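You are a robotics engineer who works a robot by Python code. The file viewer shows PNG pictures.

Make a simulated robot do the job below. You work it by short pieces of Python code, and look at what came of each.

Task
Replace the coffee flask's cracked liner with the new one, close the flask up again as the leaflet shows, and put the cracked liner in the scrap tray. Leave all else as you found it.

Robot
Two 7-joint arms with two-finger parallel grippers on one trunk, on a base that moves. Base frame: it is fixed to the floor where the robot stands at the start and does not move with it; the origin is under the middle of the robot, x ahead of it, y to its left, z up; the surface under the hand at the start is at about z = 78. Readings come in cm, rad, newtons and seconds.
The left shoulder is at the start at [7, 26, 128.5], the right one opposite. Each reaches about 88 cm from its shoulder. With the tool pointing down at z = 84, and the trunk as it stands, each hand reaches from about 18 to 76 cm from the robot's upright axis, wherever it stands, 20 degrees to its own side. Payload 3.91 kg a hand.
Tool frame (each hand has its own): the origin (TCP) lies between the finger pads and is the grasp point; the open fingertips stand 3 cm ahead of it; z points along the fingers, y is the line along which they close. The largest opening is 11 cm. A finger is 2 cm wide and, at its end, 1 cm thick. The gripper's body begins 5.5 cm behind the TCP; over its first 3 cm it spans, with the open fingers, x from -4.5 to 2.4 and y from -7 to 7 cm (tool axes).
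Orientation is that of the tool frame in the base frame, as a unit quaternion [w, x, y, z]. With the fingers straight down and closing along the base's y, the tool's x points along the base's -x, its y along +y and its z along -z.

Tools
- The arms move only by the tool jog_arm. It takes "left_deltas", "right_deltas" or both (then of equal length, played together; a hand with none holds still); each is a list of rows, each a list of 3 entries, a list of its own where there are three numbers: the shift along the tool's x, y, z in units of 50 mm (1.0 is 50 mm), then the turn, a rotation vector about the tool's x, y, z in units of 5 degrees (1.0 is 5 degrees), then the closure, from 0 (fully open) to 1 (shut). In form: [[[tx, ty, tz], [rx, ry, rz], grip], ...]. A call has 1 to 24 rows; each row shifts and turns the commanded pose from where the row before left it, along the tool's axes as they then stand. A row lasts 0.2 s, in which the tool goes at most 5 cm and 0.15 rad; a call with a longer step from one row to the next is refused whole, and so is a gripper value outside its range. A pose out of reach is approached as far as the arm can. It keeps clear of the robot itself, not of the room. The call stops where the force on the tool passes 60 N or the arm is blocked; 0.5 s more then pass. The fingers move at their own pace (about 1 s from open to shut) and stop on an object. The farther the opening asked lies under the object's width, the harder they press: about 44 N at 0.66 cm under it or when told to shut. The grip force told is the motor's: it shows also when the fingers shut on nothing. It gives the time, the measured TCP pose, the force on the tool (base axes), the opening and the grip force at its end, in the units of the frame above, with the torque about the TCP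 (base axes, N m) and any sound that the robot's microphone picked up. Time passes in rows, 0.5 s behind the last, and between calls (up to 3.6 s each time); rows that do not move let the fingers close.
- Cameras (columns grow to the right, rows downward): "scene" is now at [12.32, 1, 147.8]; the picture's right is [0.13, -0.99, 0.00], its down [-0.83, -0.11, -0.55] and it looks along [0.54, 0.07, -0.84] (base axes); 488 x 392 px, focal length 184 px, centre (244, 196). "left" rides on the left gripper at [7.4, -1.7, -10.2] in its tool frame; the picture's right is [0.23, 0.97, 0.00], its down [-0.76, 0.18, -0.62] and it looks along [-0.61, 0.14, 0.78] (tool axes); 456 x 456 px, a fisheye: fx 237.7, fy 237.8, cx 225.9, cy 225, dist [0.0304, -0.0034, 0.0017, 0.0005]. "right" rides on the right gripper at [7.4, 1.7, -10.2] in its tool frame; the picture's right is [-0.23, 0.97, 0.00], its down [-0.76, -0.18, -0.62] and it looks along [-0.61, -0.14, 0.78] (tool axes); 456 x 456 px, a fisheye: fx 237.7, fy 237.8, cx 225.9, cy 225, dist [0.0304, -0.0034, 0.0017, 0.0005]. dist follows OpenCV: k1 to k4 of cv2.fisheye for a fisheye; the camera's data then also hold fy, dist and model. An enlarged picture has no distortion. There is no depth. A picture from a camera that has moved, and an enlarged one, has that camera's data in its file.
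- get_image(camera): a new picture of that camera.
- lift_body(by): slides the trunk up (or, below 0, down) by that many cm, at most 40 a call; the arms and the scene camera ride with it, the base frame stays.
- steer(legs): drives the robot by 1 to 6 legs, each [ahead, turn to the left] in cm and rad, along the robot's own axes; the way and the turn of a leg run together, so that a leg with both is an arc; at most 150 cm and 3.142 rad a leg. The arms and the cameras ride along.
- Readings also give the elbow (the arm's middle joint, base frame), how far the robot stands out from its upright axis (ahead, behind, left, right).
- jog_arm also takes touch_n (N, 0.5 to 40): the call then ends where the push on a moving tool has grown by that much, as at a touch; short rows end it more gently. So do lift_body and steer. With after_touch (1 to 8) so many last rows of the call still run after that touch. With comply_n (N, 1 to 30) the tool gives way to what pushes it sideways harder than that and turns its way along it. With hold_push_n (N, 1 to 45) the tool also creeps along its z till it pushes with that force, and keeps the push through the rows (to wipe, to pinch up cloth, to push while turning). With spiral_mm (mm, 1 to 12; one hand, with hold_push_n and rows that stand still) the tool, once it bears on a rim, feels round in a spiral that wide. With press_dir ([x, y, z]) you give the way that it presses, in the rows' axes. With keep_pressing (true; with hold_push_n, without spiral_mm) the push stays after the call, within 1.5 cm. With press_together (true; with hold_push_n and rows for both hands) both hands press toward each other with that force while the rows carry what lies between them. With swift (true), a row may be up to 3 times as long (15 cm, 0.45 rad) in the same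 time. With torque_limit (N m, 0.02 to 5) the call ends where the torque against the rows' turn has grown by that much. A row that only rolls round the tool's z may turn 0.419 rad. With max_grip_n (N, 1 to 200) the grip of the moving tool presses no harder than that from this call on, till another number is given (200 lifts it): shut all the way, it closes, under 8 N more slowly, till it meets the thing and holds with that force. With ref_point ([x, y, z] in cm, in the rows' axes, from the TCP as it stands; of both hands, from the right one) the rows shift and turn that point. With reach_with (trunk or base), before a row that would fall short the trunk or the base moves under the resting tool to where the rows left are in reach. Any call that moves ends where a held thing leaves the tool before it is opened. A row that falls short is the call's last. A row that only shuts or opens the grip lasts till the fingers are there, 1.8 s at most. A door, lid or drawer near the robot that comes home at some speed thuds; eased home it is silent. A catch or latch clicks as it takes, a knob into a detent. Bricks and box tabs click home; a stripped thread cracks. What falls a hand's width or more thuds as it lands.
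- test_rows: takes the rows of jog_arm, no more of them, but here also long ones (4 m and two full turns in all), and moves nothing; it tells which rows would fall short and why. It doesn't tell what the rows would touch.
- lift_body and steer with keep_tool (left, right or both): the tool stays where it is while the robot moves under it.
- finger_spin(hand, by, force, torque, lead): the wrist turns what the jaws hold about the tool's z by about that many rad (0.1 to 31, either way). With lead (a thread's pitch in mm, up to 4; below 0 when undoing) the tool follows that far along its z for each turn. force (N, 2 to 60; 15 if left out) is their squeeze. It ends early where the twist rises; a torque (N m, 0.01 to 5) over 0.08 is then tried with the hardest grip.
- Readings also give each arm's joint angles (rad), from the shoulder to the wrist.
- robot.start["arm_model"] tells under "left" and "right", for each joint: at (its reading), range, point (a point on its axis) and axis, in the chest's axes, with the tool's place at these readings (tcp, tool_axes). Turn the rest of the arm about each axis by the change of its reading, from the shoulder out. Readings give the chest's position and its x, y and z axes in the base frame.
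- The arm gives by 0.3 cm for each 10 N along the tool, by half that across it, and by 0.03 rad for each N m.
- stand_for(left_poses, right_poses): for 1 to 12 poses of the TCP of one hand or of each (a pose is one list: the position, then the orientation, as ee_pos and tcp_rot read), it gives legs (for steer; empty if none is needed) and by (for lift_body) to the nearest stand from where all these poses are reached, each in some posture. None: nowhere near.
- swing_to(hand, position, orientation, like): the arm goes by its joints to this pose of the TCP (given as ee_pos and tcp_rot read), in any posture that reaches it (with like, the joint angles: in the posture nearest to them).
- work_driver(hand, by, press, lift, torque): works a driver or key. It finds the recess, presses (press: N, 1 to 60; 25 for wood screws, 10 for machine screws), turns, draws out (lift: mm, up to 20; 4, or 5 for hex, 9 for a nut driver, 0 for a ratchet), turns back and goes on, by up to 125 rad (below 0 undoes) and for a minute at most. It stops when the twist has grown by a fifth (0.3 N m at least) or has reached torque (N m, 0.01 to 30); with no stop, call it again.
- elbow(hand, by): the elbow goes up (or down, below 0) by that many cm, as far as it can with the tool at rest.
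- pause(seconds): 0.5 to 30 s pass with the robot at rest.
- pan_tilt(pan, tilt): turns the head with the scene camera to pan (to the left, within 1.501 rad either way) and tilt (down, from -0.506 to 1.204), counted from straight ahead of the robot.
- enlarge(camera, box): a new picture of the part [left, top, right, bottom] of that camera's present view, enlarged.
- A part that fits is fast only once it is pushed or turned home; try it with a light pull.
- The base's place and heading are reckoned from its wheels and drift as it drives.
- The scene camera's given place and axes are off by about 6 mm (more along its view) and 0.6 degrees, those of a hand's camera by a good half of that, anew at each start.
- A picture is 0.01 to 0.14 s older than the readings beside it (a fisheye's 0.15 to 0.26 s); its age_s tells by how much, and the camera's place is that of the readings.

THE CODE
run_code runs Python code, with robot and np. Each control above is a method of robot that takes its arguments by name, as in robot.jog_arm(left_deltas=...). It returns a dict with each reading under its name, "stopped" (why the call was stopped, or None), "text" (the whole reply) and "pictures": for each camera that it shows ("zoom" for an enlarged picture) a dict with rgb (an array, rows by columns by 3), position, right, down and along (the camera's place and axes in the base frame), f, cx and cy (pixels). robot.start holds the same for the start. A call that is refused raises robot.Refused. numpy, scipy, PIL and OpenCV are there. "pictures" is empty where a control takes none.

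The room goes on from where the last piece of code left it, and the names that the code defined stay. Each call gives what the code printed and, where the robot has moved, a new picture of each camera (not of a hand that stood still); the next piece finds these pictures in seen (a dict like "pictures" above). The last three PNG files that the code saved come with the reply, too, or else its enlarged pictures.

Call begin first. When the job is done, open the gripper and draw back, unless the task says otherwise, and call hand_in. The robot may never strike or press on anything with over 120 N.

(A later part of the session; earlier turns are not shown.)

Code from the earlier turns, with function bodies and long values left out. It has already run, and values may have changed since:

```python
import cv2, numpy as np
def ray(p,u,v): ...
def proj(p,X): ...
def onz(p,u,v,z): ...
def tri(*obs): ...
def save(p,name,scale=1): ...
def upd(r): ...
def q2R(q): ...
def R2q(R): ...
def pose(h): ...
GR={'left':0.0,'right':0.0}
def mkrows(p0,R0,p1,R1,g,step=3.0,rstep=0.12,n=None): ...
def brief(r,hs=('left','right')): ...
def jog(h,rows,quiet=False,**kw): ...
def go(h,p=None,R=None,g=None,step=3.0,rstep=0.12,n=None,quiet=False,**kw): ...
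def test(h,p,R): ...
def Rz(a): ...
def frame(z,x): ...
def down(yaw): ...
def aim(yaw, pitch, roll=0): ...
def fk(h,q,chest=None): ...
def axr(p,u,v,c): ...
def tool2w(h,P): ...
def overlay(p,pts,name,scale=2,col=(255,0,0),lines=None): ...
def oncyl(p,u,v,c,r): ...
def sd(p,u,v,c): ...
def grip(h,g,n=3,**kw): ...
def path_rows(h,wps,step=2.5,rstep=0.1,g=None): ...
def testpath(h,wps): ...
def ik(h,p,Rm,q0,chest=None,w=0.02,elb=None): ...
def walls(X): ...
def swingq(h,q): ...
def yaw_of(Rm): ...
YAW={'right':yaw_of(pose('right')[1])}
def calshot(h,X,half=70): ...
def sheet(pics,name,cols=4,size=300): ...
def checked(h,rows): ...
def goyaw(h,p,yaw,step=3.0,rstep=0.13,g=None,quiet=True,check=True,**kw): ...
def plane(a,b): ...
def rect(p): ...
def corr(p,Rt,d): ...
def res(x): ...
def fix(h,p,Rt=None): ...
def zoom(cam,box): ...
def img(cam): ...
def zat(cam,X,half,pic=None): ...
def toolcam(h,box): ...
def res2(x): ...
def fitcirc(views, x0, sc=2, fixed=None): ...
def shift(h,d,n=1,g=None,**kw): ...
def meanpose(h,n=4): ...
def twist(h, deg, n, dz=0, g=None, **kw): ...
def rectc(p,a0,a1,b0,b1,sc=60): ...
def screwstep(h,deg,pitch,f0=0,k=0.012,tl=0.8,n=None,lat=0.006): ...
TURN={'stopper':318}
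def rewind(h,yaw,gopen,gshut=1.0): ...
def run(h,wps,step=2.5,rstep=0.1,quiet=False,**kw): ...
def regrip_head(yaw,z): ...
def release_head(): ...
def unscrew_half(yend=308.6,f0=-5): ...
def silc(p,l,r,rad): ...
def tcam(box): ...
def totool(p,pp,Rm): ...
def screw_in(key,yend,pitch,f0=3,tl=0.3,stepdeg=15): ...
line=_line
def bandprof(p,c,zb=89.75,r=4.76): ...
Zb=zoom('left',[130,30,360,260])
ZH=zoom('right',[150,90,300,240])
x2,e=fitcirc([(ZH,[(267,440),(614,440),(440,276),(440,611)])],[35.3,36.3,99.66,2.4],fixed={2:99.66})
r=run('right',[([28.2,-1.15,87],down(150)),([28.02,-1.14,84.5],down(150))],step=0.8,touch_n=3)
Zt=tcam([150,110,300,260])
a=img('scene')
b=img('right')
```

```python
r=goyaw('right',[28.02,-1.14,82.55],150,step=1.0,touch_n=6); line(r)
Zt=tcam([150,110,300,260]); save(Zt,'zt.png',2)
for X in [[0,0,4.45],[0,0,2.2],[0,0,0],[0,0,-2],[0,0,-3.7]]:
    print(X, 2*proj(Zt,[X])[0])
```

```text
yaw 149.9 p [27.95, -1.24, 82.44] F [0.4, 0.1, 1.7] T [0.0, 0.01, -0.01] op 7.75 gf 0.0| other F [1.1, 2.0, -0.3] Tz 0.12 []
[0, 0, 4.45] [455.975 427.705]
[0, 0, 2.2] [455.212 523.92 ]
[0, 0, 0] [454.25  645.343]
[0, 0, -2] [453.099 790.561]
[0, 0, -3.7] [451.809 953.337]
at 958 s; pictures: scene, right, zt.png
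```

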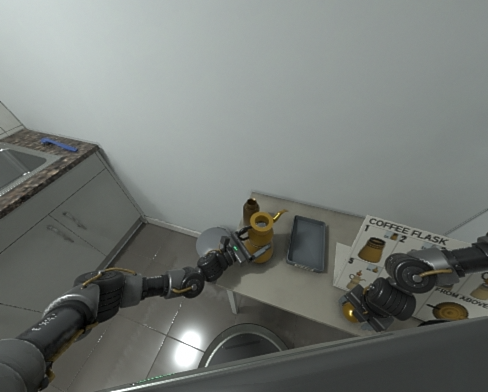

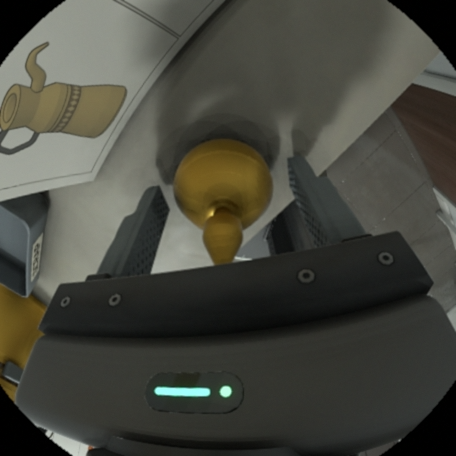

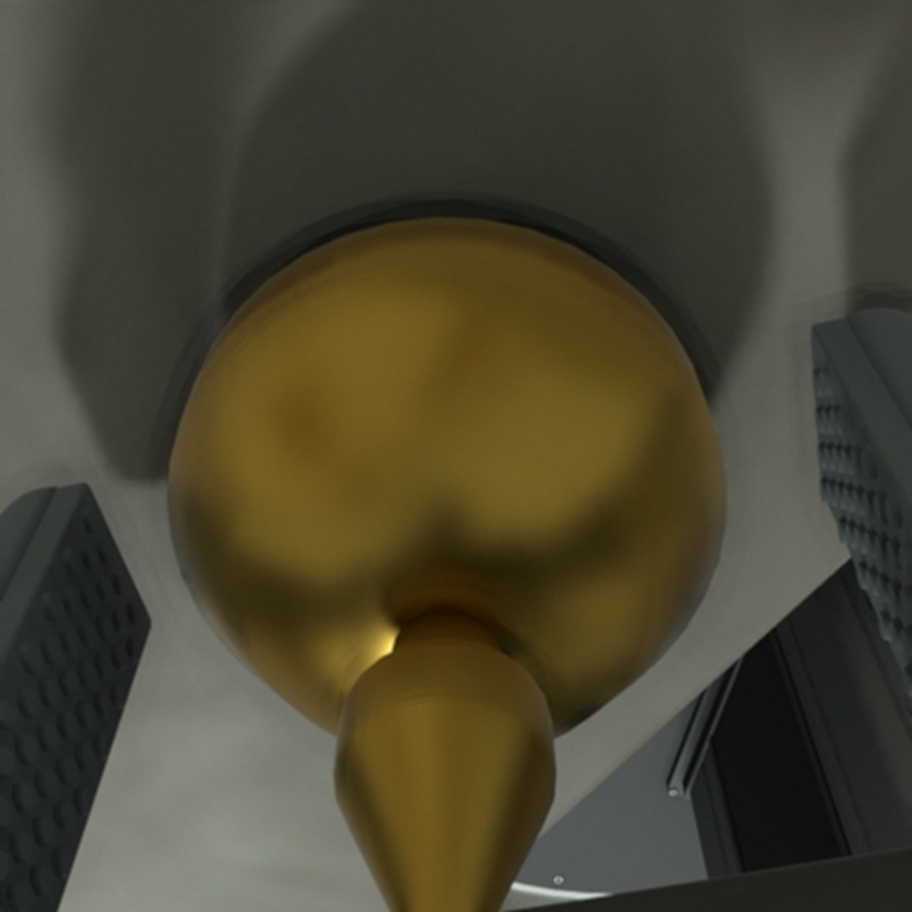

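```python
for zc,rr in [(2.0,2.9),(2.4,2.9),(1.6,2.9)]:
    t=np.linspace(0,2*np.pi,200); P=np.c_[rr*np.cos(t),rr*np.sin(t),np.full(200,zc)]
    uv=2*proj(Zt,P); print(zc,rr,uv[:,0].min(),uv[:,0].max(),uv[:,1].min())
r=shift('right',[0.04,0.08,0.08],1,quiet=True); line(r)
r=grip('right',1.0,6,max_grip_n=20,quiet=True); line(r)
r=grip('right',1.0,3,max_grip_n=200,quiet=True); line(r)
r=shift('right',[0,0,2.5],3,quiet=True); line(r)
Zt=tcam([150,110,300,260]); save(Zt,'zt.png',2)
```

```text
2.0 2.9 175.423659571697 734.6540920282266 256.8089459839112
2.4 2.9 182.01573333104926 728.3913992277455 241.81154431967275
1.6 2.9 168.51358209060163 741.218232846314 272.62745563176577
yaw 149.9 p [28.03, -1.02, 82.62] F [0.0, -0.2, -0.1] T [0.0, -0.01, -0.01] op 7.75 gf 0.1| other F [0.8, 1.5, -0.4] Tz 0.04 []
yaw 149.9 p [28.01, -1.07, 82.47] F [-0.8, -0.4, 0.4] T [-0.01, 0.0, -0.01] op 5.67 gf 17.7| other F [0.4, 1.3, 0.3] Tz -0.17 []
yaw 149.9 p [28.06, -1.08, 82.48] F [-0.5, 0.6, -0.3] T [-0.01, -0.03, -0.01] op 5.66 gf 41.9| other F [-0.3, 1.5, -0.3] Tz 0.18 []
yaw 149.9 p [28.15, -1.03, 85.08] F [-0.8, 0.5, -0.6] T [-0.01, -0.03, -0.01] op 5.66 gf 42.2| other F [-0.5, 1.8, 1.2] Tz -0.06 []
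at 963 s; pictures: scene, right, zt.png
```

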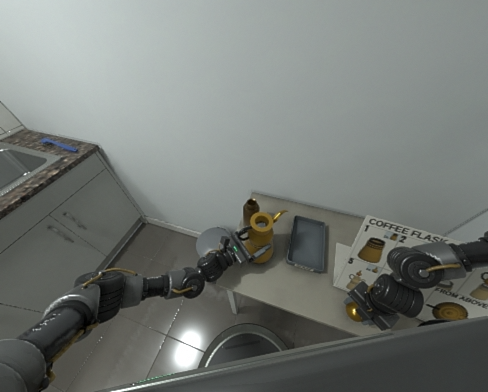

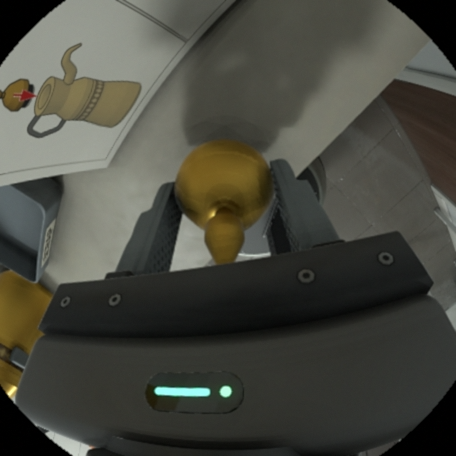

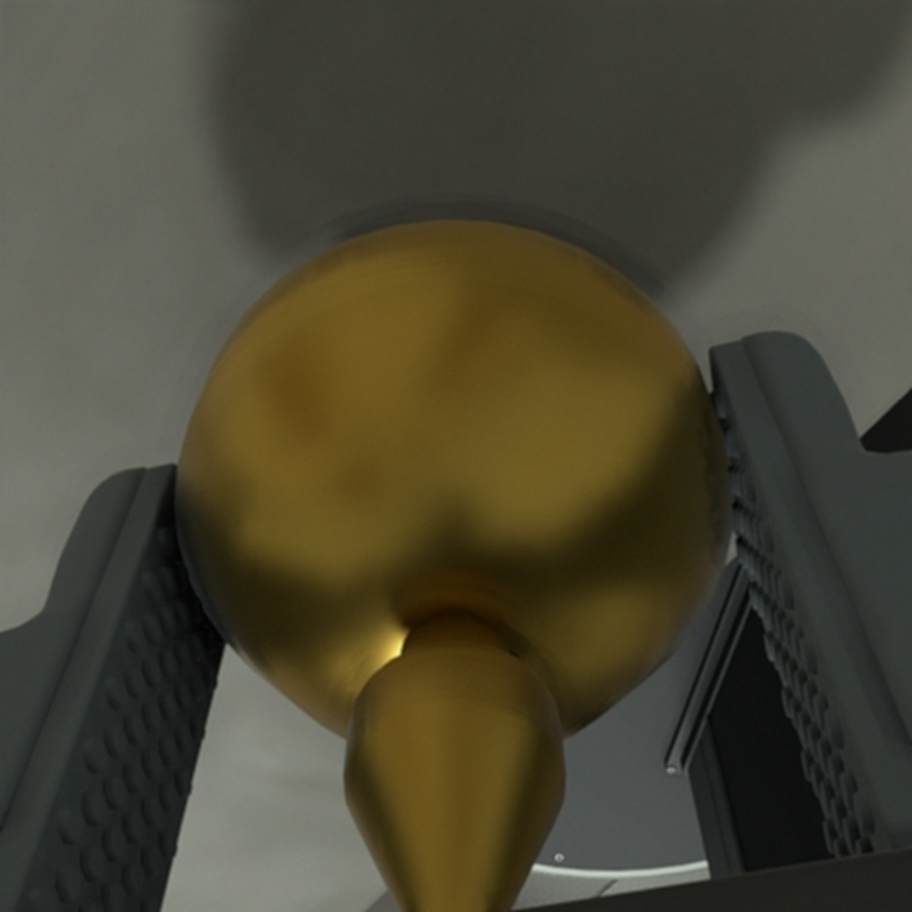

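```python
r=run('right',[([28.3,-1.1,87],down(150)),([29.5,-1.8,90.5],down(150)),([34,12,94],down(150)),([39,20,108],down(150))],step=2.2); 
save(img('scene'),'s.png',2)
```

```text
right p [38.62, 19.93, 108.13] q [-0.002, 0.966, -0.257, 0.001] F [0.8, -0.1, -0.6] T [0.0, -0.02, -0.02] open 5.66 gf 42.5 elb [48.47, -0.56, 141.81] j [1.932, 0.726, -1.984, 2.346, -1.262, 0.07, 1.148]
  > right joints allow a turn about the tool's z of: [1.745, -4.014]
at 967 s; pictures: scene, right, s.png
```

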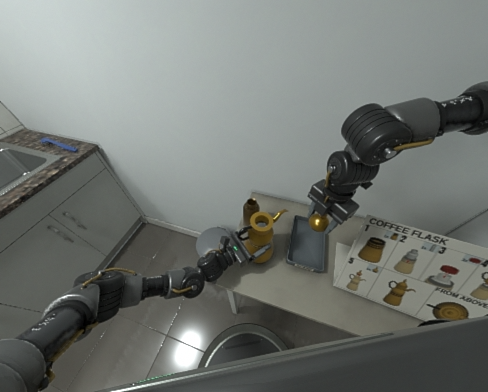

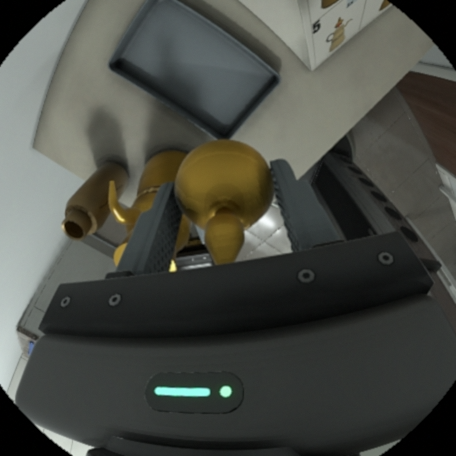

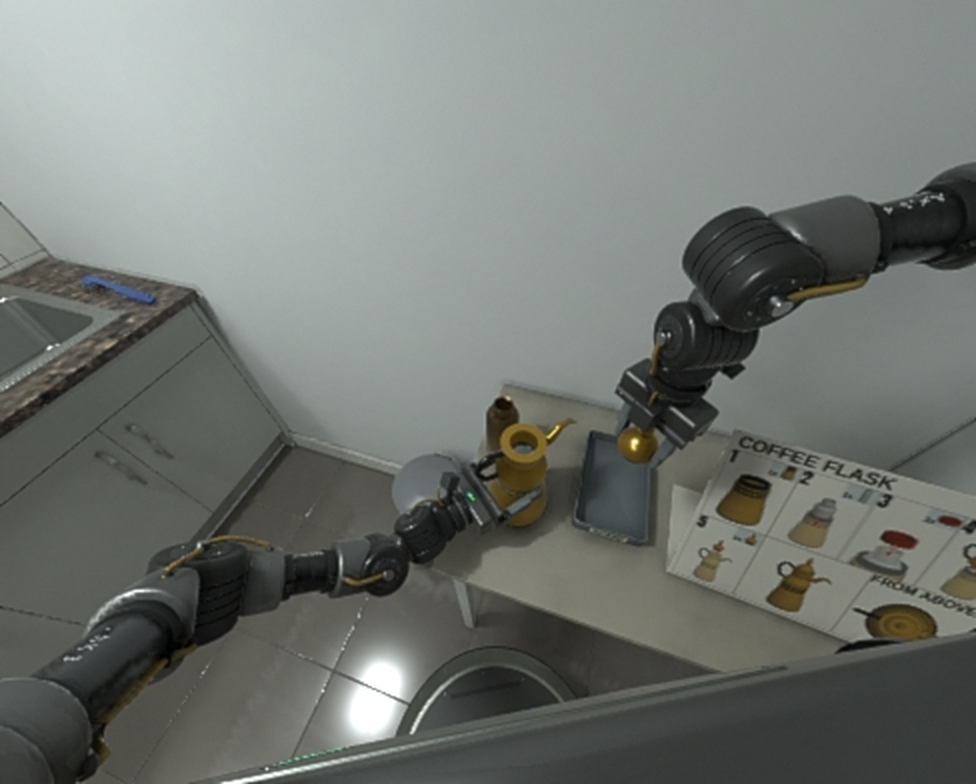

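```python
robot.pan_tilt(pan=-0.9,tilt=0.95)
p=img('scene'); save(p,'s.png',2)
z=zat('scene',[42,-16,91],90); save(z,'z.png',2)
```

```text
at 968 s; pictures: scene, s.png, z.png
```

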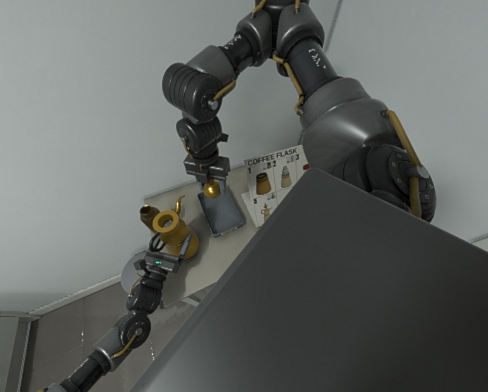

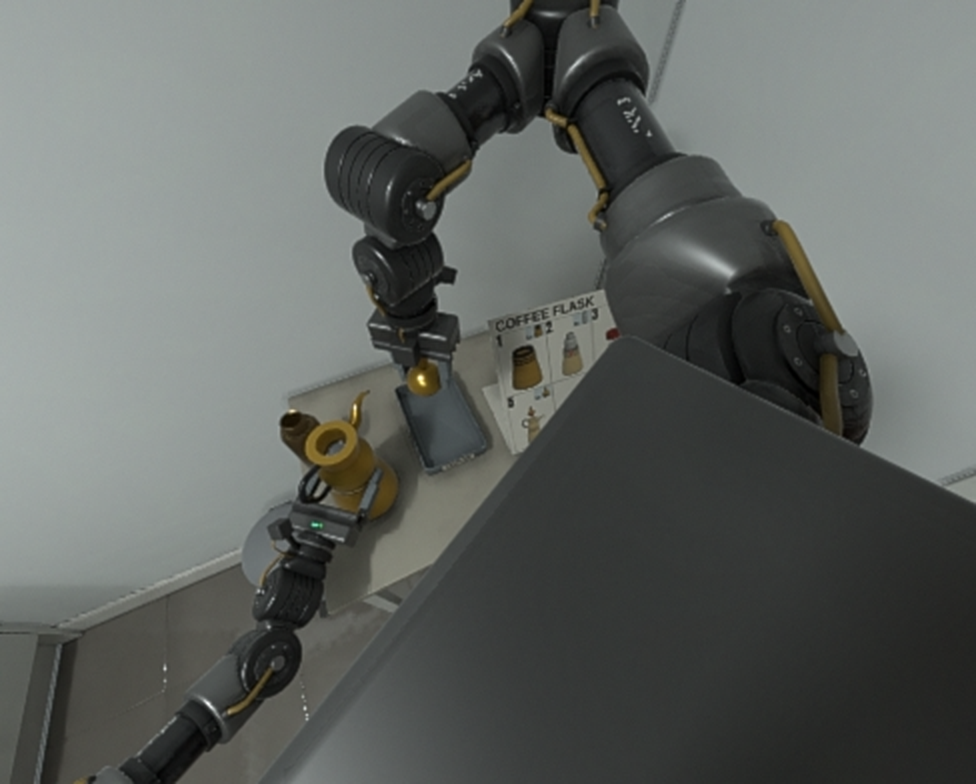

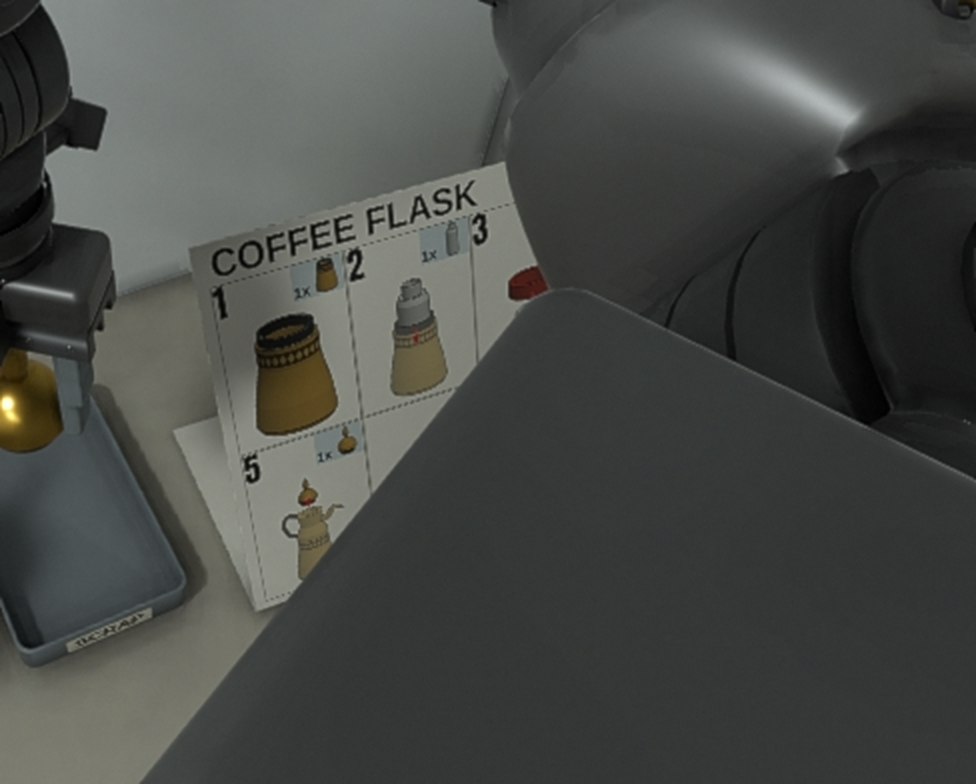

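```python
robot.pan_tilt(pan=-0.3,tilt=0.85)
p=img('scene')
z=zat('scene',[42,-14,91],95); save(z,'z.png',2)
robot.pan_tilt(pan=-0.15,tilt=0.85)
```

```text
at 971 s; pictures: scene, z.png
```

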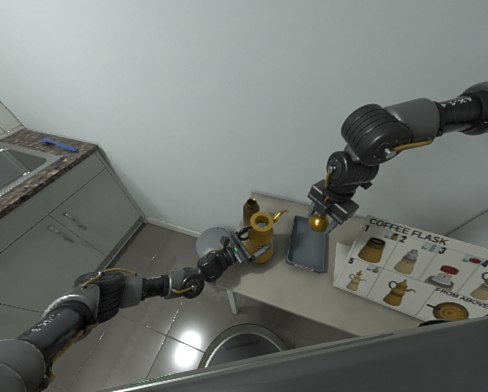

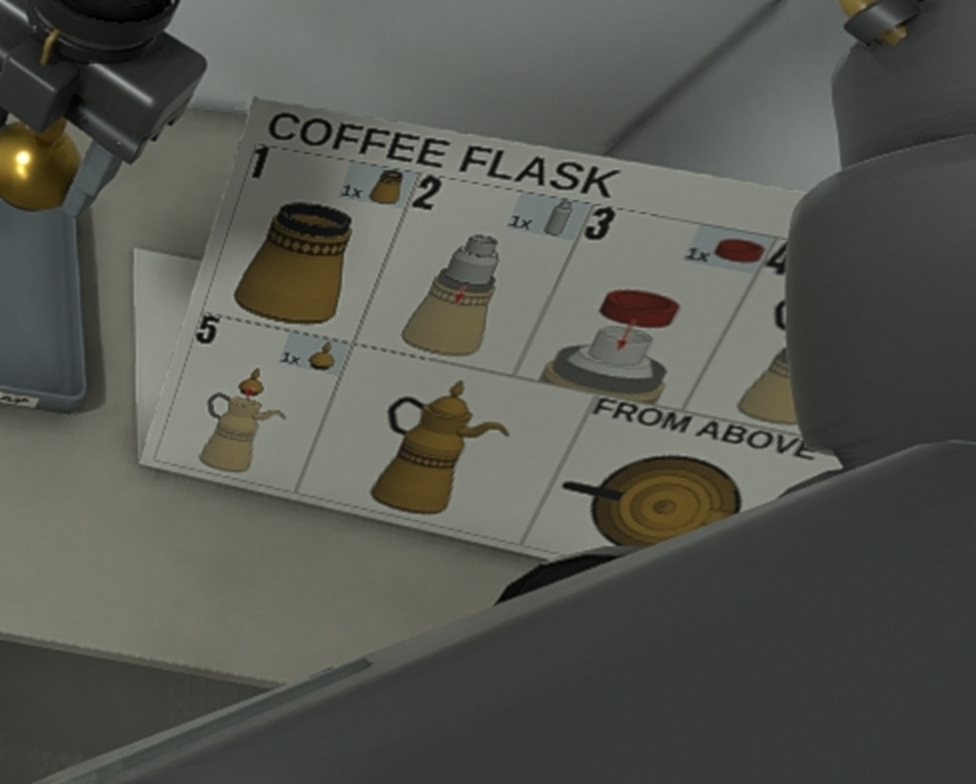

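```python
r=goyaw('right',[40.5,32.5,108.5],150,step=2.2); line(r)
r=goyaw('right',[40.5,32.5,108.5],320,rstep=0.14); line(r)
V1=zat('right',[35.3,36.5,99.66],70); save(V1,'v1.png',2)
t=np.linspace(0,2*np.pi,13)[:-1]
for rr in (2.42,3.9):
    print(np.round(2*proj(V1,np.c_[35.3+rr*np.cos(t),36.5+rr*np.sin(t),np.full(12,99.66)])).tolist())
```

```text
yaw 150.2 p [40.56, 32.41, 108.45] F [-1.0, 0.6, -0.3] T [0.0, 0.0, -0.01] op 5.66 gf 41.8| other F [-0.7, 2.0, 0.6] Tz -0.09 []
yaw 319.9 p [40.64, 32.55, 108.33] F [0.3, 0.2, -0.6] T [0.0, -0.02, 0.02] op 5.66 gf 41.8| other F [-0.3, 0.8, 0.9] Tz -0.07 []
[[610.0, 679.0], [637.0, 600.0], [627.0, 506.0], [578.0, 425.0], [501.0, 384.0], [421.0, 400.0], [366.0, 467.0], [350.0, 559.0], [374.0, 647.0], [425.0, 711.0], [491.0, 739.0], [557.0, 728.0]]
[[674.0, 735.0], [722.0, 612.0], [714.0, 459.0], [636.0, 316.0], [505.0, 242.0], [368.0, 272.0], [278.0, 391.0], [260.0, 546.0], [304.0, 685.0], [387.0, 782.0], [488.0, 823.0], [590.0, 807.0]]
at 977 s; pictures: scene, right, v1.png
```

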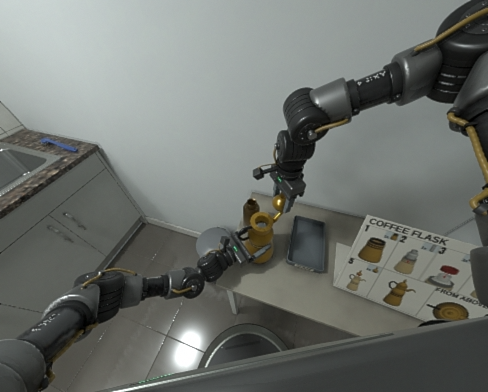

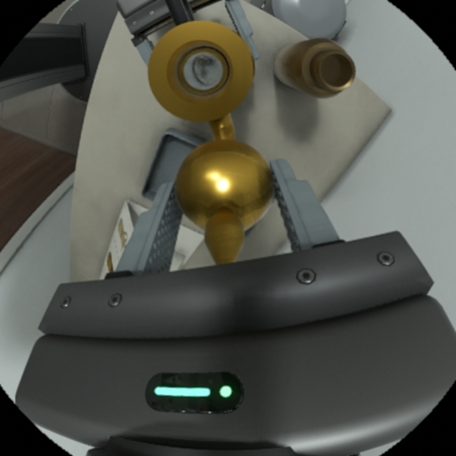

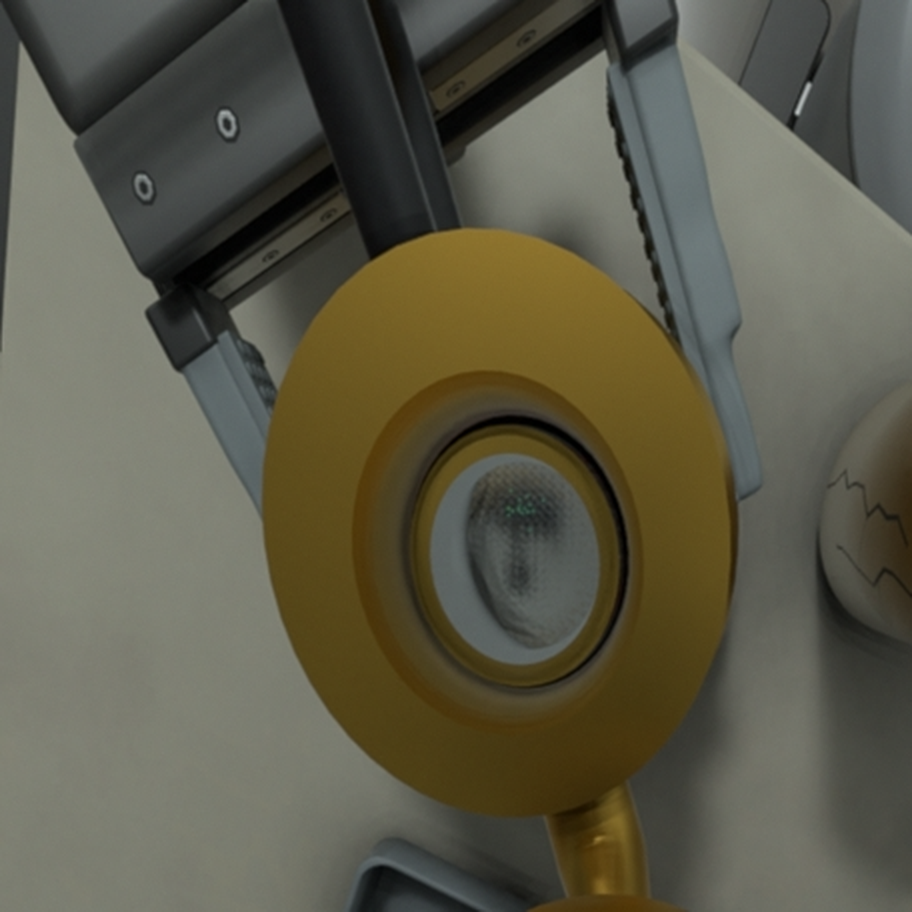

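```python
pts=[(263,500),(285,375),(370,262),(470,228),(560,248),(640,303),(700,390),(730,540),(700,690),(630,780),(520,817),(410,785),(320,690),(275,590)]
x,res=fitcirc([(V1,pts)],[35.3,36.5,99.66,3.9],fixed={2:99.66}); print(x,res)
pts2=[(352,540),(385,430),(480,371),(560,392),(620,460),(375,645),(430,706)]
x2,res=fitcirc([(V1,pts2)],[35.3,36.5,99.66,2.4],fixed={2:99.66}); print(x2,res)
r=goyaw('right',[40.5,32.5,108.5],372,rstep=0.14); line(r)
r=goyaw('right',[x[0],x[1],106.0+2.0],372,step=1.5); line(r)
save(zat('scene',[35.3,36.5,101],30),'z.png',2)
```

```text
[35.308 36.664 99.66   3.877] [ 0.01  0.02  0.01  0.   -0.02 -0.    0.02 -0.03 -0.    0.03  0.01 -0.
 -0.05  0.  ]
[35.324 36.628 99.66   2.464] [ 0.   -0.02 -0.    0.01  0.    0.04 -0.03]
yaw 372.3 p [40.37, 32.45, 108.68] F [-0.2, 0.7, -1.0] T [-0.01, 0.01, -0.01] op 5.66 gf 42.3| other F [1.3, 0.4, 0.0] Tz 0.16 []
yaw 372.2 p [35.33, 36.61, 107.86] F [0.6, 0.9, -0.9] T [-0.03, 0.0, -0.02] op 5.66 gf 42.3| other F [0.2, 1.6, -0.8] Tz 0.12 []
at 981 s; pictures: scene, right, z.png
```

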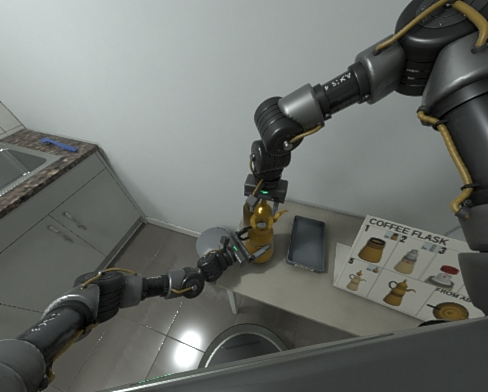

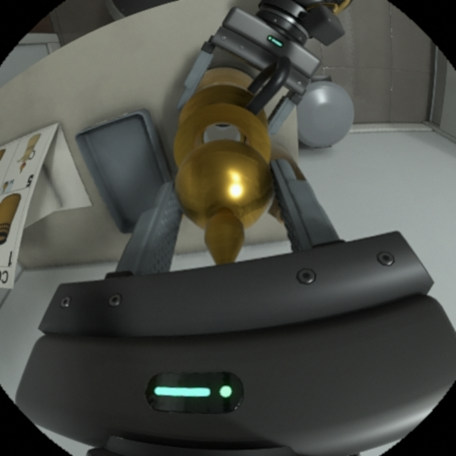

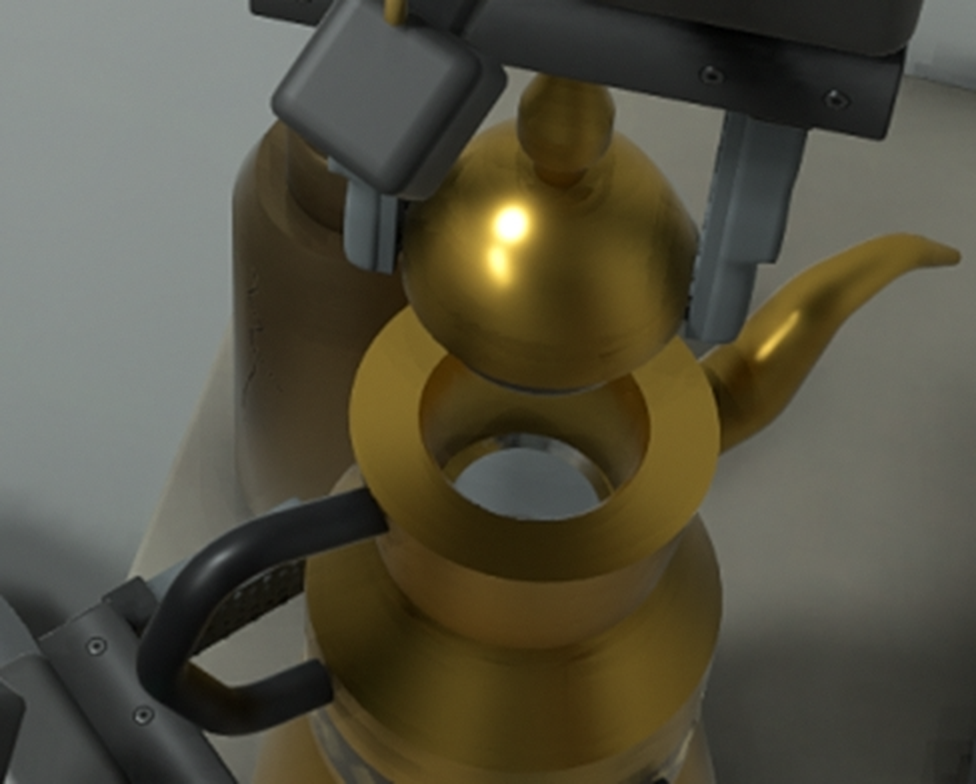

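```python
AX=np.array([35.31,36.58])
r=goyaw('right',[*AX,104.8],372,step=1.0,touch_n=4); line(r)
r=shift('right',[0,0,-1.7],10,touch_n=4,quiet=True); line(r)
r=upd(robot.pause(seconds=0.6)); line(r)
save(zat('scene',[35.3,36.5,101],30),'z.png',2)
```

```text
yaw 371.6 p [35.29, 36.7, 104.78] F [0.3, -0.1, -1.0] T [0.01, 0.02, 0.0] op 5.66 gf 42.6| other F [-0.7, 1.0, 0.1] Tz 0.18 []
STOPPED: stopped in row 9 (right hand): the force on the tool changed by as much as was asked; the commanded pose now lies on the row's line, as far along as the tool got
right p [35.28, 36.54, 103.64] q [-0.001, -0.101, 0.995, 0.001] F [-0.9, -0.6, -0.1] T [0.0, 0.06, 0.0] open 5.66 gf 42.1 elb [43.59, 18.21, 143.58] j [1.932, 0.187, -2.204, 1.939, -0.925, 0.145, -2.606]
  > right joints allow a turn about the tool's z of: [5.585, -0.524]
  > stopped in row 9 (right hand): the force on the tool changed by as much as was asked; the commanded pose now lies on the row's line, as far along as the tool got
yaw 371.6 p [35.28, 36.54, 103.64] F [-0.9, -0.6, -0.1] T [0.0, 0.06, 0.0] op 5.66 gf 42.1| other F [0.4, 0.0, 0.3] Tz -0.13 ["stopped in row 9 (right hand): the force on the tool changed by as much as was asked; the commanded pose now lies on the row's line, as far along as the tool got"]
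yaw 371.6 p [35.28, 36.55, 103.64] F [-1.8, -1.3, -0.1] T [0.0, 0.04, 0.03] op 5.66 gf 42.4| other F [0.9, 0.5, 0.1] Tz -0.17 []
at 985 s; pictures: scene, right, z.png
```

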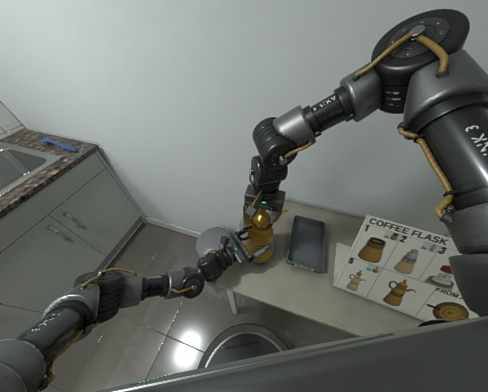

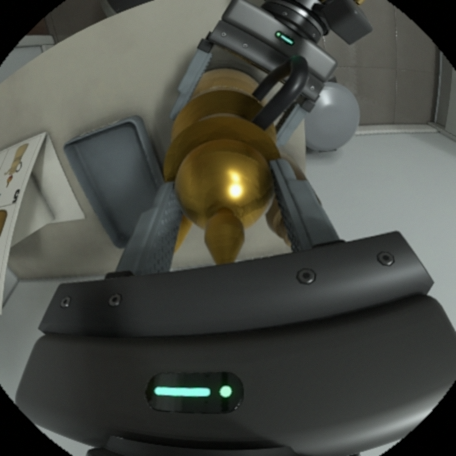

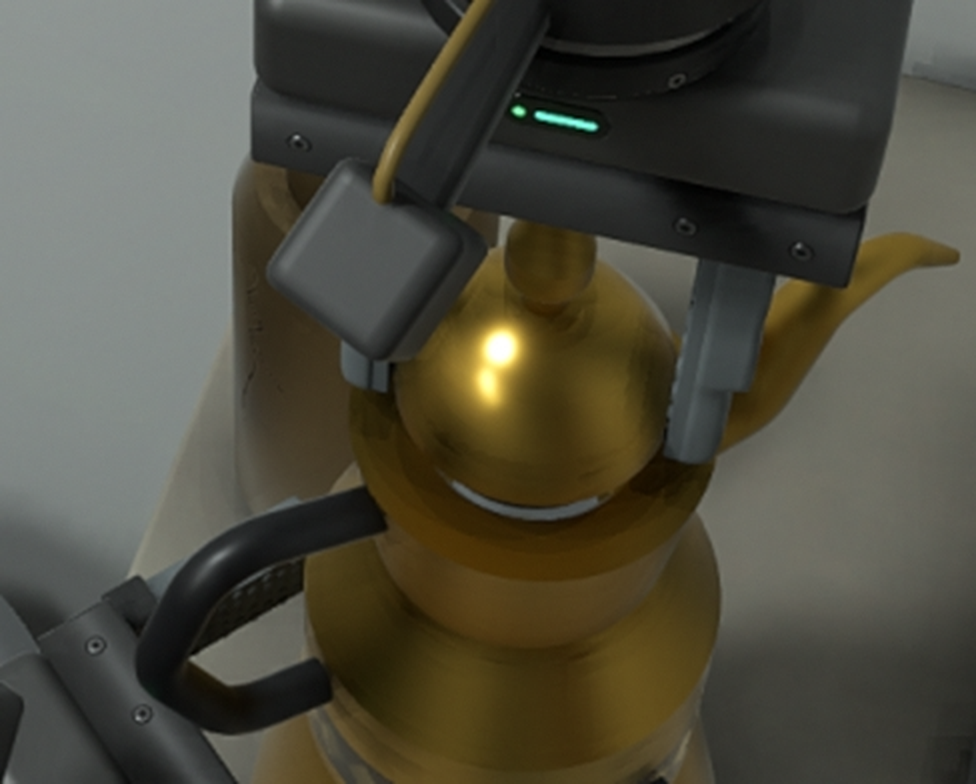

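```python
r=shift('right',[-0.03,-0.02,-0.15],2,quiet=True); line(r)
r=upd(robot.pause(seconds=0.6)); line(r)
TURN['stop_in']=0
s=screw_in('stop_in',250,0.35,f0=3,tl=0.2,stepdeg=15)
```

```text
yaw 371.6 p [35.27, 36.55, 103.63] F [-0.9, -0.9, 3.1] T [0.01, 0.0, 0.01] op 5.66 gf 41.7| other F [1.6, 0.5, 0.1] Tz -0.34 []
yaw 371.6 p [35.25, 36.53, 103.59] F [-1.4, -1.3, 1.2] T [0.01, -0.01, 0.03] op 5.66 gf 42.5| other F [0.1, 1.9, 0.8] Tz -0.17 []
yaw 356.6 p [35.13, 36.61, 103.42] F [-0.9, -3.0, -1.0] T [-0.03, 0.02, 0.07] op 5.66 gf 42.0| other F [0.8, 1.4, 0.4] Tz -0.02 []
yaw 341.6 p [35.16, 36.57, 103.4] F [-1.8, -1.6, -3.5] T [0.02, 0.01, 0.04] op 5.66 gf 41.9| other F [1.2, 1.1, 2.0] Tz 0.01 []
yaw 326.6 p [35.17, 36.59, 103.39] F [-2.0, -2.2, -0.8] T [0.03, 0.05, 0.05] op 5.66 gf 42.0| other F [0.8, 1.0, 0.6] Tz -0.02 []
yaw 311.7 p [35.14, 36.57, 103.37] F [-2.2, -0.6, -1.2] T [0.05, -0.08, 0.02] op 5.66 gf 42.0| other F [0.1, 1.0, 0.0] Tz 0.01 []
yaw 296.7 p [35.27, 36.45, 103.33] F [-2.0, -1.0, 2.3] T [0.0, 0.01, 0.03] op 5.66 gf 42.2| other F [1.3, 2.1, 1.0] Tz 0.14 []
yaw 281.6 p [35.26, 36.45, 103.32] F [-1.8, -1.8, -0.5] T [-0.04, -0.06, 0.05] op 5.66 gf 42.2| other F [1.3, 1.0, 0.3] Tz -0.17 []
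yaw 266.4 p [35.32, 36.45, 103.31] F [-3.1, -1.9, 1.9] T [-0.14, -0.04, 0.02] op 5.66 gf 41.9| other F [1.5, 1.4, -0.2] Tz -0.01 []
yaw 251.4 p [35.25, 36.48, 103.28] F [0.3, -3.3, 2.3] T [-0.06, 0.0, 0.08] op 5.66 gf 42.6| other F [0.8, 1.1, 0.5] Tz 0.03 []
{'stopper': np.float64(723.0415422660335), 'head': np.float64(1094.3103981608965), 'head_in': np.float64(1082.9409084511376), 'stop_in': np.float64(120.14413392471951)}
at 994 s; pictures: scene, right
```

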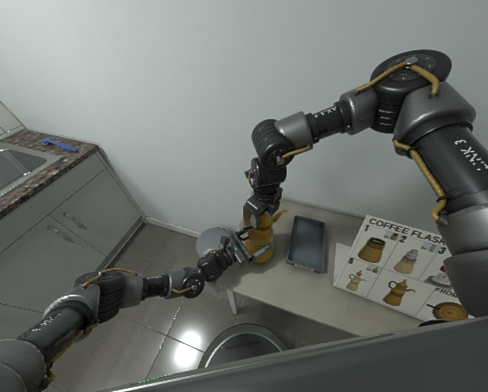

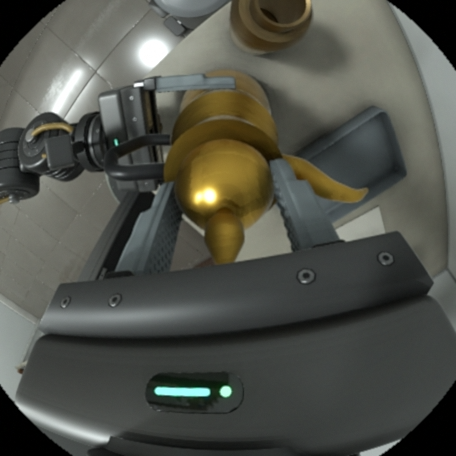

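```python
s=screw_in('stop_in',66,0.35,f0=1.5,tl=0.2,stepdeg=20)
r=upd(robot.pause(seconds=0.6)); line(r)
save(zat('scene',[35.3,36.5,101],30),'z.png',2)
```

```text
yaw 231.4 p [35.42, 36.48, 103.38] F [-3.4, -1.9, 2.8] T [-0.24, -0.07, 0.05] op 5.66 gf 41.8| other F [1.7, 1.6, 0.4] Tz -0.01 []
yaw 211.7 p [35.37, 36.49, 103.35] F [0.4, -1.4, 2.8] T [-0.18, -0.05, 0.06] op 5.66 gf 41.9| other F [0.3, 1.4, -0.2] Tz 0.04 []
yaw 191.5 p [35.28, 36.56, 103.18] F [-0.5, -0.2, 4.7] T [-0.43, -0.17, 0.04] op 5.66 gf 42.0| other F [1.0, 0.9, 1.6] Tz -0.2 []
yaw 172.0 p [35.28, 36.57, 103.16] F [1.3, -1.0, 4.4] T [-0.1, -0.03, 0.02] op 5.66 gf 42.3| other F [0.5, 1.7, 1.0] Tz -0.2 []
yaw 151.8 p [35.27, 36.57, 103.14] F [0.6, -1.1, 2.5] T [-0.12, 0.17, 0.03] op 5.66 gf 42.0| other F [1.1, 1.9, 1.2] Tz -0.37 []
yaw 131.7 p [35.17, 36.48, 103.17] F [-0.8, -0.6, 1.0] T [-0.04, 0.05, 0.05] op 5.66 gf 42.3| other F [0.2, 1.2, 0.1] Tz -0.06 []
yaw 111.7 p [35.15, 36.47, 103.15] F [-0.6, 1.5, -2.0] T [-0.13, 0.15, 0.0] op 5.66 gf 42.3| other F [-0.8, 1.2, 1.9] Tz -0.08 []
yaw 91.5 p [35.16, 36.48, 103.12] F [1.5, -0.8, 2.9] T [-0.11, 0.25, 0.03] op 5.66 gf 42.4| other F [0.9, 0.3, 1.2] Tz -0.01 []
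yaw 71.6 p [35.2, 36.48, 103.23] F [-2.3, -2.2, 1.1] T [-0.11, 0.28, 0.08] op 5.66 gf 42.2| other F [1.4, 1.5, 0.1] Tz 0.0 []
yaw 66.3 p [35.21, 36.49, 103.22] F [-1.9, -3.2, 1.7] T [-0.1, 0.31, 0.07] op 5.66 gf 42.3| other F [1.7, 2.5, -0.4] Tz 0.1 []
{'stopper': np.float64(723.0415422660335), 'head': np.float64(1094.3103981608965), 'head_in': np.float64(1082.9409084511376), 'stop_in': np.float64(305.26116092878135)}
yaw 66.3 p [35.21, 36.48, 103.22] F [-3.0, -1.6, -0.5] T [-0.06, 0.28, 0.05] op 5.66 gf 42.0| other F [0.5, 1.7, 0.1] Tz 0.02 []
at 1006 s; pictures: scene, right, z.png
```

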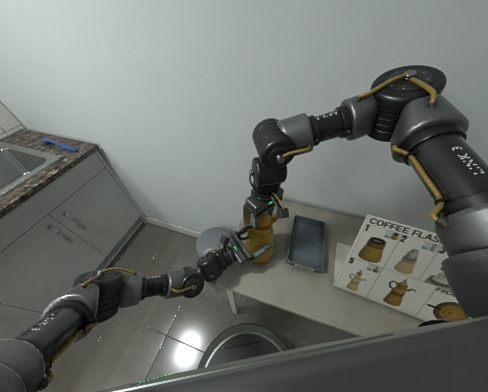

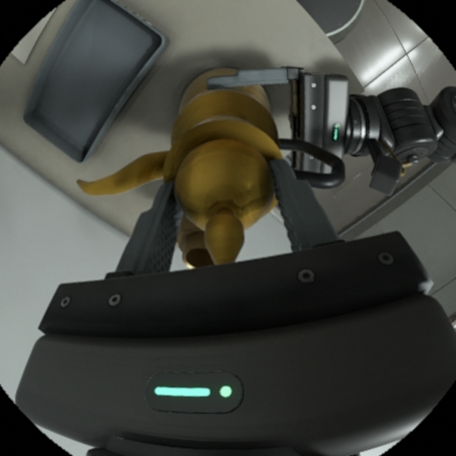

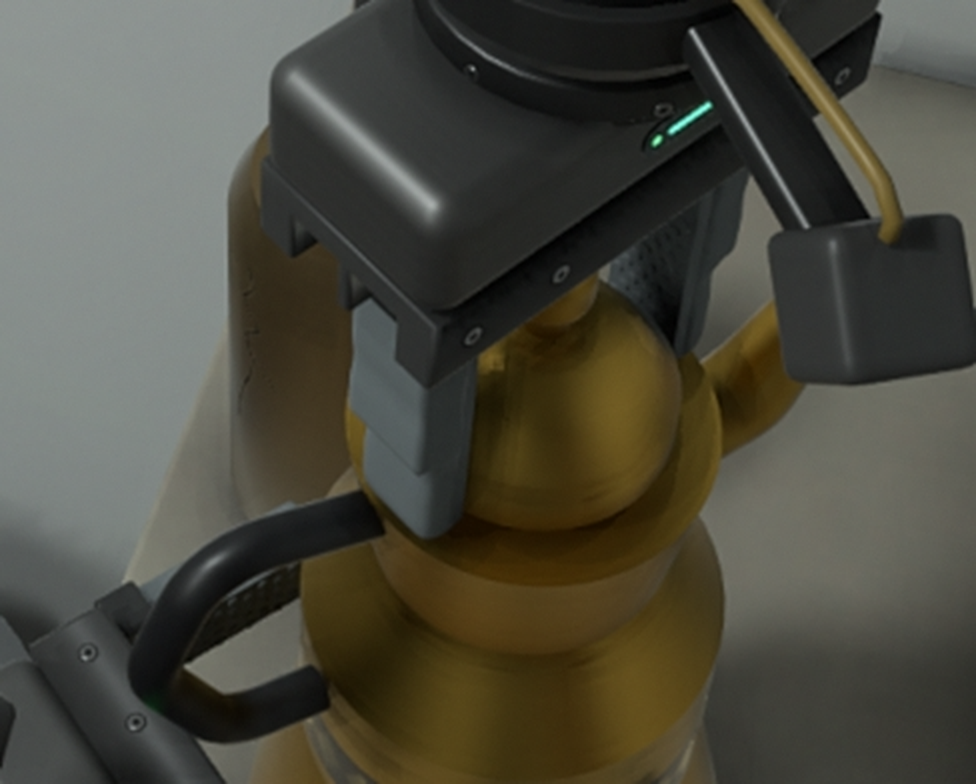

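```python
def rewind2(yaw,z,gopen=0.37):
    r=grip('right',gopen,3,quiet=True)
    d=yaw-YAW['right']; n=int(np.ceil(abs(d)/16))
    r=jog('right',[[[0,0,0],[0,0,-d/5/n],float(gopen)]]*n,quiet=True,torque_limit=0.3)
    y1=yaw_of(pose('right')[1]); YAW['right']=y1+360*round((yaw-y1)/360); line(r)
    if r['stopped']: raise RuntimeError('rewind stopped')
    r=goyaw('right',[35.25,36.53,z],yaw,step=1.0); line(r)
    r=grip('right',1.0,4,quiet=True); line(r); return r
rewind2(372,103.25)
s=screw_in('stop_in',66,0.35,f0=1.0,tl=0.2,stepdeg=20)
```

```text
yaw 371.8 p [35.27, 36.61, 103.06] F [0.0, 0.1, -0.4] T [0.02, 0.01, 0.01] op 6.94 gf 0.1| other F [0.1, 2.2, -0.3] Tz -0.05 []
yaw 371.7 p [35.22, 36.54, 103.18] F [0.0, -0.1, 0.5] T [0.0, 0.05, 0.01] op 6.94 gf 0.1| other F [-0.4, 2.5, 0.3] Tz 0.0 []
yaw 371.7 p [35.25, 36.56, 103.26] F [2.5, 1.4, 0.3] T [0.0, -0.02, -0.02] op 5.65 gf 44.3| other F [-0.6, -0.3, 0.2] Tz -0.02 []
yaw 351.7 p [35.26, 36.56, 103.24] F [0.9, -0.9, 0.8] T [0.07, 0.05, 0.07] op 5.65 gf 43.9| other F [-1.5, 1.5, 0.8] Tz 0.16 []
yaw 332.0 p [35.25, 36.54, 103.22] F [-1.3, 1.5, -0.1] T [-0.01, 0.03, 0.08] op 5.65 gf 43.8| other F [0.1, 0.5, 0.6] Tz -0.09 []
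yaw 311.6 p [35.29, 36.51, 103.09] F [1.2, 3.2, 2.3] T [-0.02, 0.07, 0.02] op 5.65 gf 44.0| other F [-0.6, 0.5, 0.7] Tz -0.04 []
yaw 291.8 p [35.28, 36.54, 103.06] F [2.0, 0.7, 4.1] T [0.03, 0.01, 0.04] op 5.65 gf 43.8| other F [-0.4, -0.2, 1.1] Tz 0.03 []
yaw 271.8 p [35.28, 36.52, 103.04] F [-2.1, 3.1, 2.3] T [0.01, -0.05, 0.03] op 5.65 gf 44.2| other F [2.1, -0.7, 1.4] Tz 0.03 []
yaw 251.6 p [35.1, 36.44, 103.22] F [-0.3, 1.3, 5.1] T [0.07, 0.06, 0.04] op 5.65 gf 44.0| other F [0.5, 0.6, -0.7] Tz 0.09 []
yaw 231.8 p [35.08, 36.46, 103.2] F [-0.5, 0.0, -0.3] T [-0.01, -0.02, 0.04] op 5.65 gf 44.1| other F [0.3, 1.6, 0.7] Tz -0.02 []
yaw 212.0 p [35.09, 36.44, 103.18] F [-1.1, 2.5, 0.2] T [0.05, 0.02, 0.02] op 5.65 gf 44.2| other F [0.9, 0.9, 0.8] Tz 0.01 []
yaw 191.6 p [35.2, 36.53, 103.04] F [-1.5, 1.9, -0.2] T [-0.04, 0.02, 0.06] op 5.65 gf 44.0| other F [-0.7, -0.7, 2.2] Tz -0.01 []
yaw 171.6 p [35.19, 36.55, 103.01] F [-0.9, 2.2, 0.2] T [0.0, -0.01, 0.07] op 5.65 gf 44.1| other F [0.1, -0.5, 0.5] Tz -0.08 []
yaw 151.8 p [35.18, 36.54, 102.99] F [0.8, 3.2, 2.9] T [-0.06, 0.04, 0.07] op 5.65 gf 43.6| other F [0.9, -1.2, 1.0] Tz 0.01 []
yaw 131.7 p [35.31, 36.54, 103.1] F [2.1, 3.5, 2.5] T [-0.03, 0.11, 0.05] op 5.65 gf 44.5| other F [0.3, -2.0, 1.7] Tz 0.02 []
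yaw 111.8 p [35.34, 36.57, 103.08] F [-0.6, 3.0, 0.8] T [0.02, 0.03, 0.02] op 5.65 gf 44.1| other F [0.6, -2.1, -0.1] Tz -0.1 []
yaw 91.8 p [35.35, 36.58, 103.05] F [-1.0, -0.5, 0.3] T [0.0, 0.0, 0.05] op 5.65 gf 44.2| other F [-0.2, -0.1, 0.5] Tz -0.14 []
yaw 71.6 p [35.23, 36.52, 102.92] F [0.1, -0.7, 0.3] T [0.0, 0.03, 0.1] op 5.65 gf 43.9| other F [-0.2, 0.9, 0.1] Tz 0.07 []
yaw 66.3 p [35.24, 36.51, 102.92] F [-1.5, 2.1, 0.2] T [0.09, 0.04, 0.06] op 5.65 gf 44.0| other F [0.7, -0.6, -0.1] Tz 0.01 []
{'stopper': np.float64(723.0415422660335), 'head': np.float64(1094.3103981608965), 'head_in': np.float64(1082.9409084511376), 'stop_in': np.float64(610.6363664782941)}
at 1031 s; pictures: scene
```

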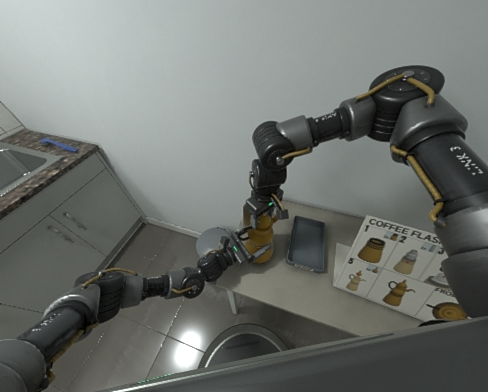

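```python
rewind2(280,103.0)
s=screw_in('stop_in',66,0.35,f0=1.0,tl=0.3,stepdeg=10)
r=upd(robot.pause(seconds=0.6)); line(r)
```

```text
yaw 280.0 p [35.19, 36.37, 102.93] F [0.0, 0.0, -1.0] T [0.0, 0.0, -0.01] op 6.94 gf 0.0| other F [0.6, 0.3, 0.7] Tz -0.02 []
yaw 279.8 p [35.28, 36.62, 102.96] F [0.4, -0.1, -0.3] T [-0.01, 0.0, 0.03] op 6.94 gf 0.0| other F [0.0, 0.6, 0.3] Tz 0.05 []
yaw 279.8 p [35.24, 36.6, 102.95] F [-2.3, 0.1, -0.9] T [0.0, 0.07, -0.01] op 5.64 gf 44.6| other F [0.9, 0.0, 1.1] Tz 0.07 []
yaw 269.8 p [35.27, 36.6, 102.94] F [-2.4, 0.3, 3.3] T [0.0, 0.01, 0.04] op 5.64 gf 44.3| other F [1.9, 0.9, 0.1] Tz 0.07 []
yaw 260.1 p [35.28, 36.61, 102.93] F [-0.6, -0.4, -1.0] T [-0.01, 0.0, 0.05] op 5.64 gf 44.1| other F [1.1, 0.8, 1.5] Tz -0.18 []
yaw 249.8 p [35.31, 36.6, 102.91] F [0.0, -0.1, 0.4] T [0.0, -0.02, 0.03] op 5.64 gf 44.2| other F [-0.1, -0.1, 0.3] Tz -0.1 []
yaw 239.8 p [35.25, 36.68, 102.8] F [2.4, 0.2, 4.5] T [-0.01, 0.04, 0.0] op 5.64 gf 43.8| other F [0.1, -0.1, 1.1] Tz 0.0 []
yaw 230.1 p [35.27, 36.66, 102.79] F [2.0, 1.5, 2.9] T [-0.02, 0.03, 0.03] op 5.64 gf 44.1| other F [-0.2, 0.6, 1.1] Tz 0.15 []
yaw 220.0 p [35.29, 36.64, 102.78] F [1.6, 2.3, 0.5] T [-0.02, -0.04, 0.01] op 5.64 gf 44.4| other F [0.1, -0.3, 1.0] Tz -0.15 []
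yaw 210.0 p [35.3, 36.63, 102.77] F [3.1, 0.0, 1.2] T [-0.01, -0.03, 0.05] op 5.64 gf 44.1| other F [-1.4, 0.3, 1.8] Tz -0.16 []
yaw 199.9 p [35.47, 36.62, 102.86] F [0.6, -2.8, 1.2] T [-0.09, -0.1, 0.04] op 5.64 gf 43.8| other F [-0.4, 1.6, 1.7] Tz -0.12 []
yaw 190.0 p [35.47, 36.6, 102.85] F [1.0, -3.5, 1.6] T [0.01, 0.07, 0.09] op 5.64 gf 44.0| other F [-1.3, 2.7, 0.6] Tz 0.06 []
yaw 180.2 p [35.36, 36.42, 102.85] F [2.0, -1.2, 1.2] T [-0.1, -0.13, 0.25] op 5.64 gf 44.0| other F [-0.6, 1.8, 1.2] Tz -0.41 []
yaw 170.5 p [35.37, 36.59, 102.88] F [1.1, -3.1, -0.7] T [-0.17, -0.09, 0.37] op 5.64 gf 44.3| other F [-1.6, 2.3, -0.1] Tz -0.01 []
{'stopper': np.float64(723.0415422660335), 'head': np.float64(1094.3103981608965), 'head_in': np.float64(1082.9409084511376), 'stop_in': np.float64(719.9708695906268)}
yaw 170.5 p [35.36, 36.6, 102.88] F [1.1, -4.0, 1.2] T [-0.11, -0.1, 0.35] op 5.64 gf 44.1| other F [-0.9, 1.8, 0.1] Tz -0.23 []
at 1046 s; pictures: scene, right
```

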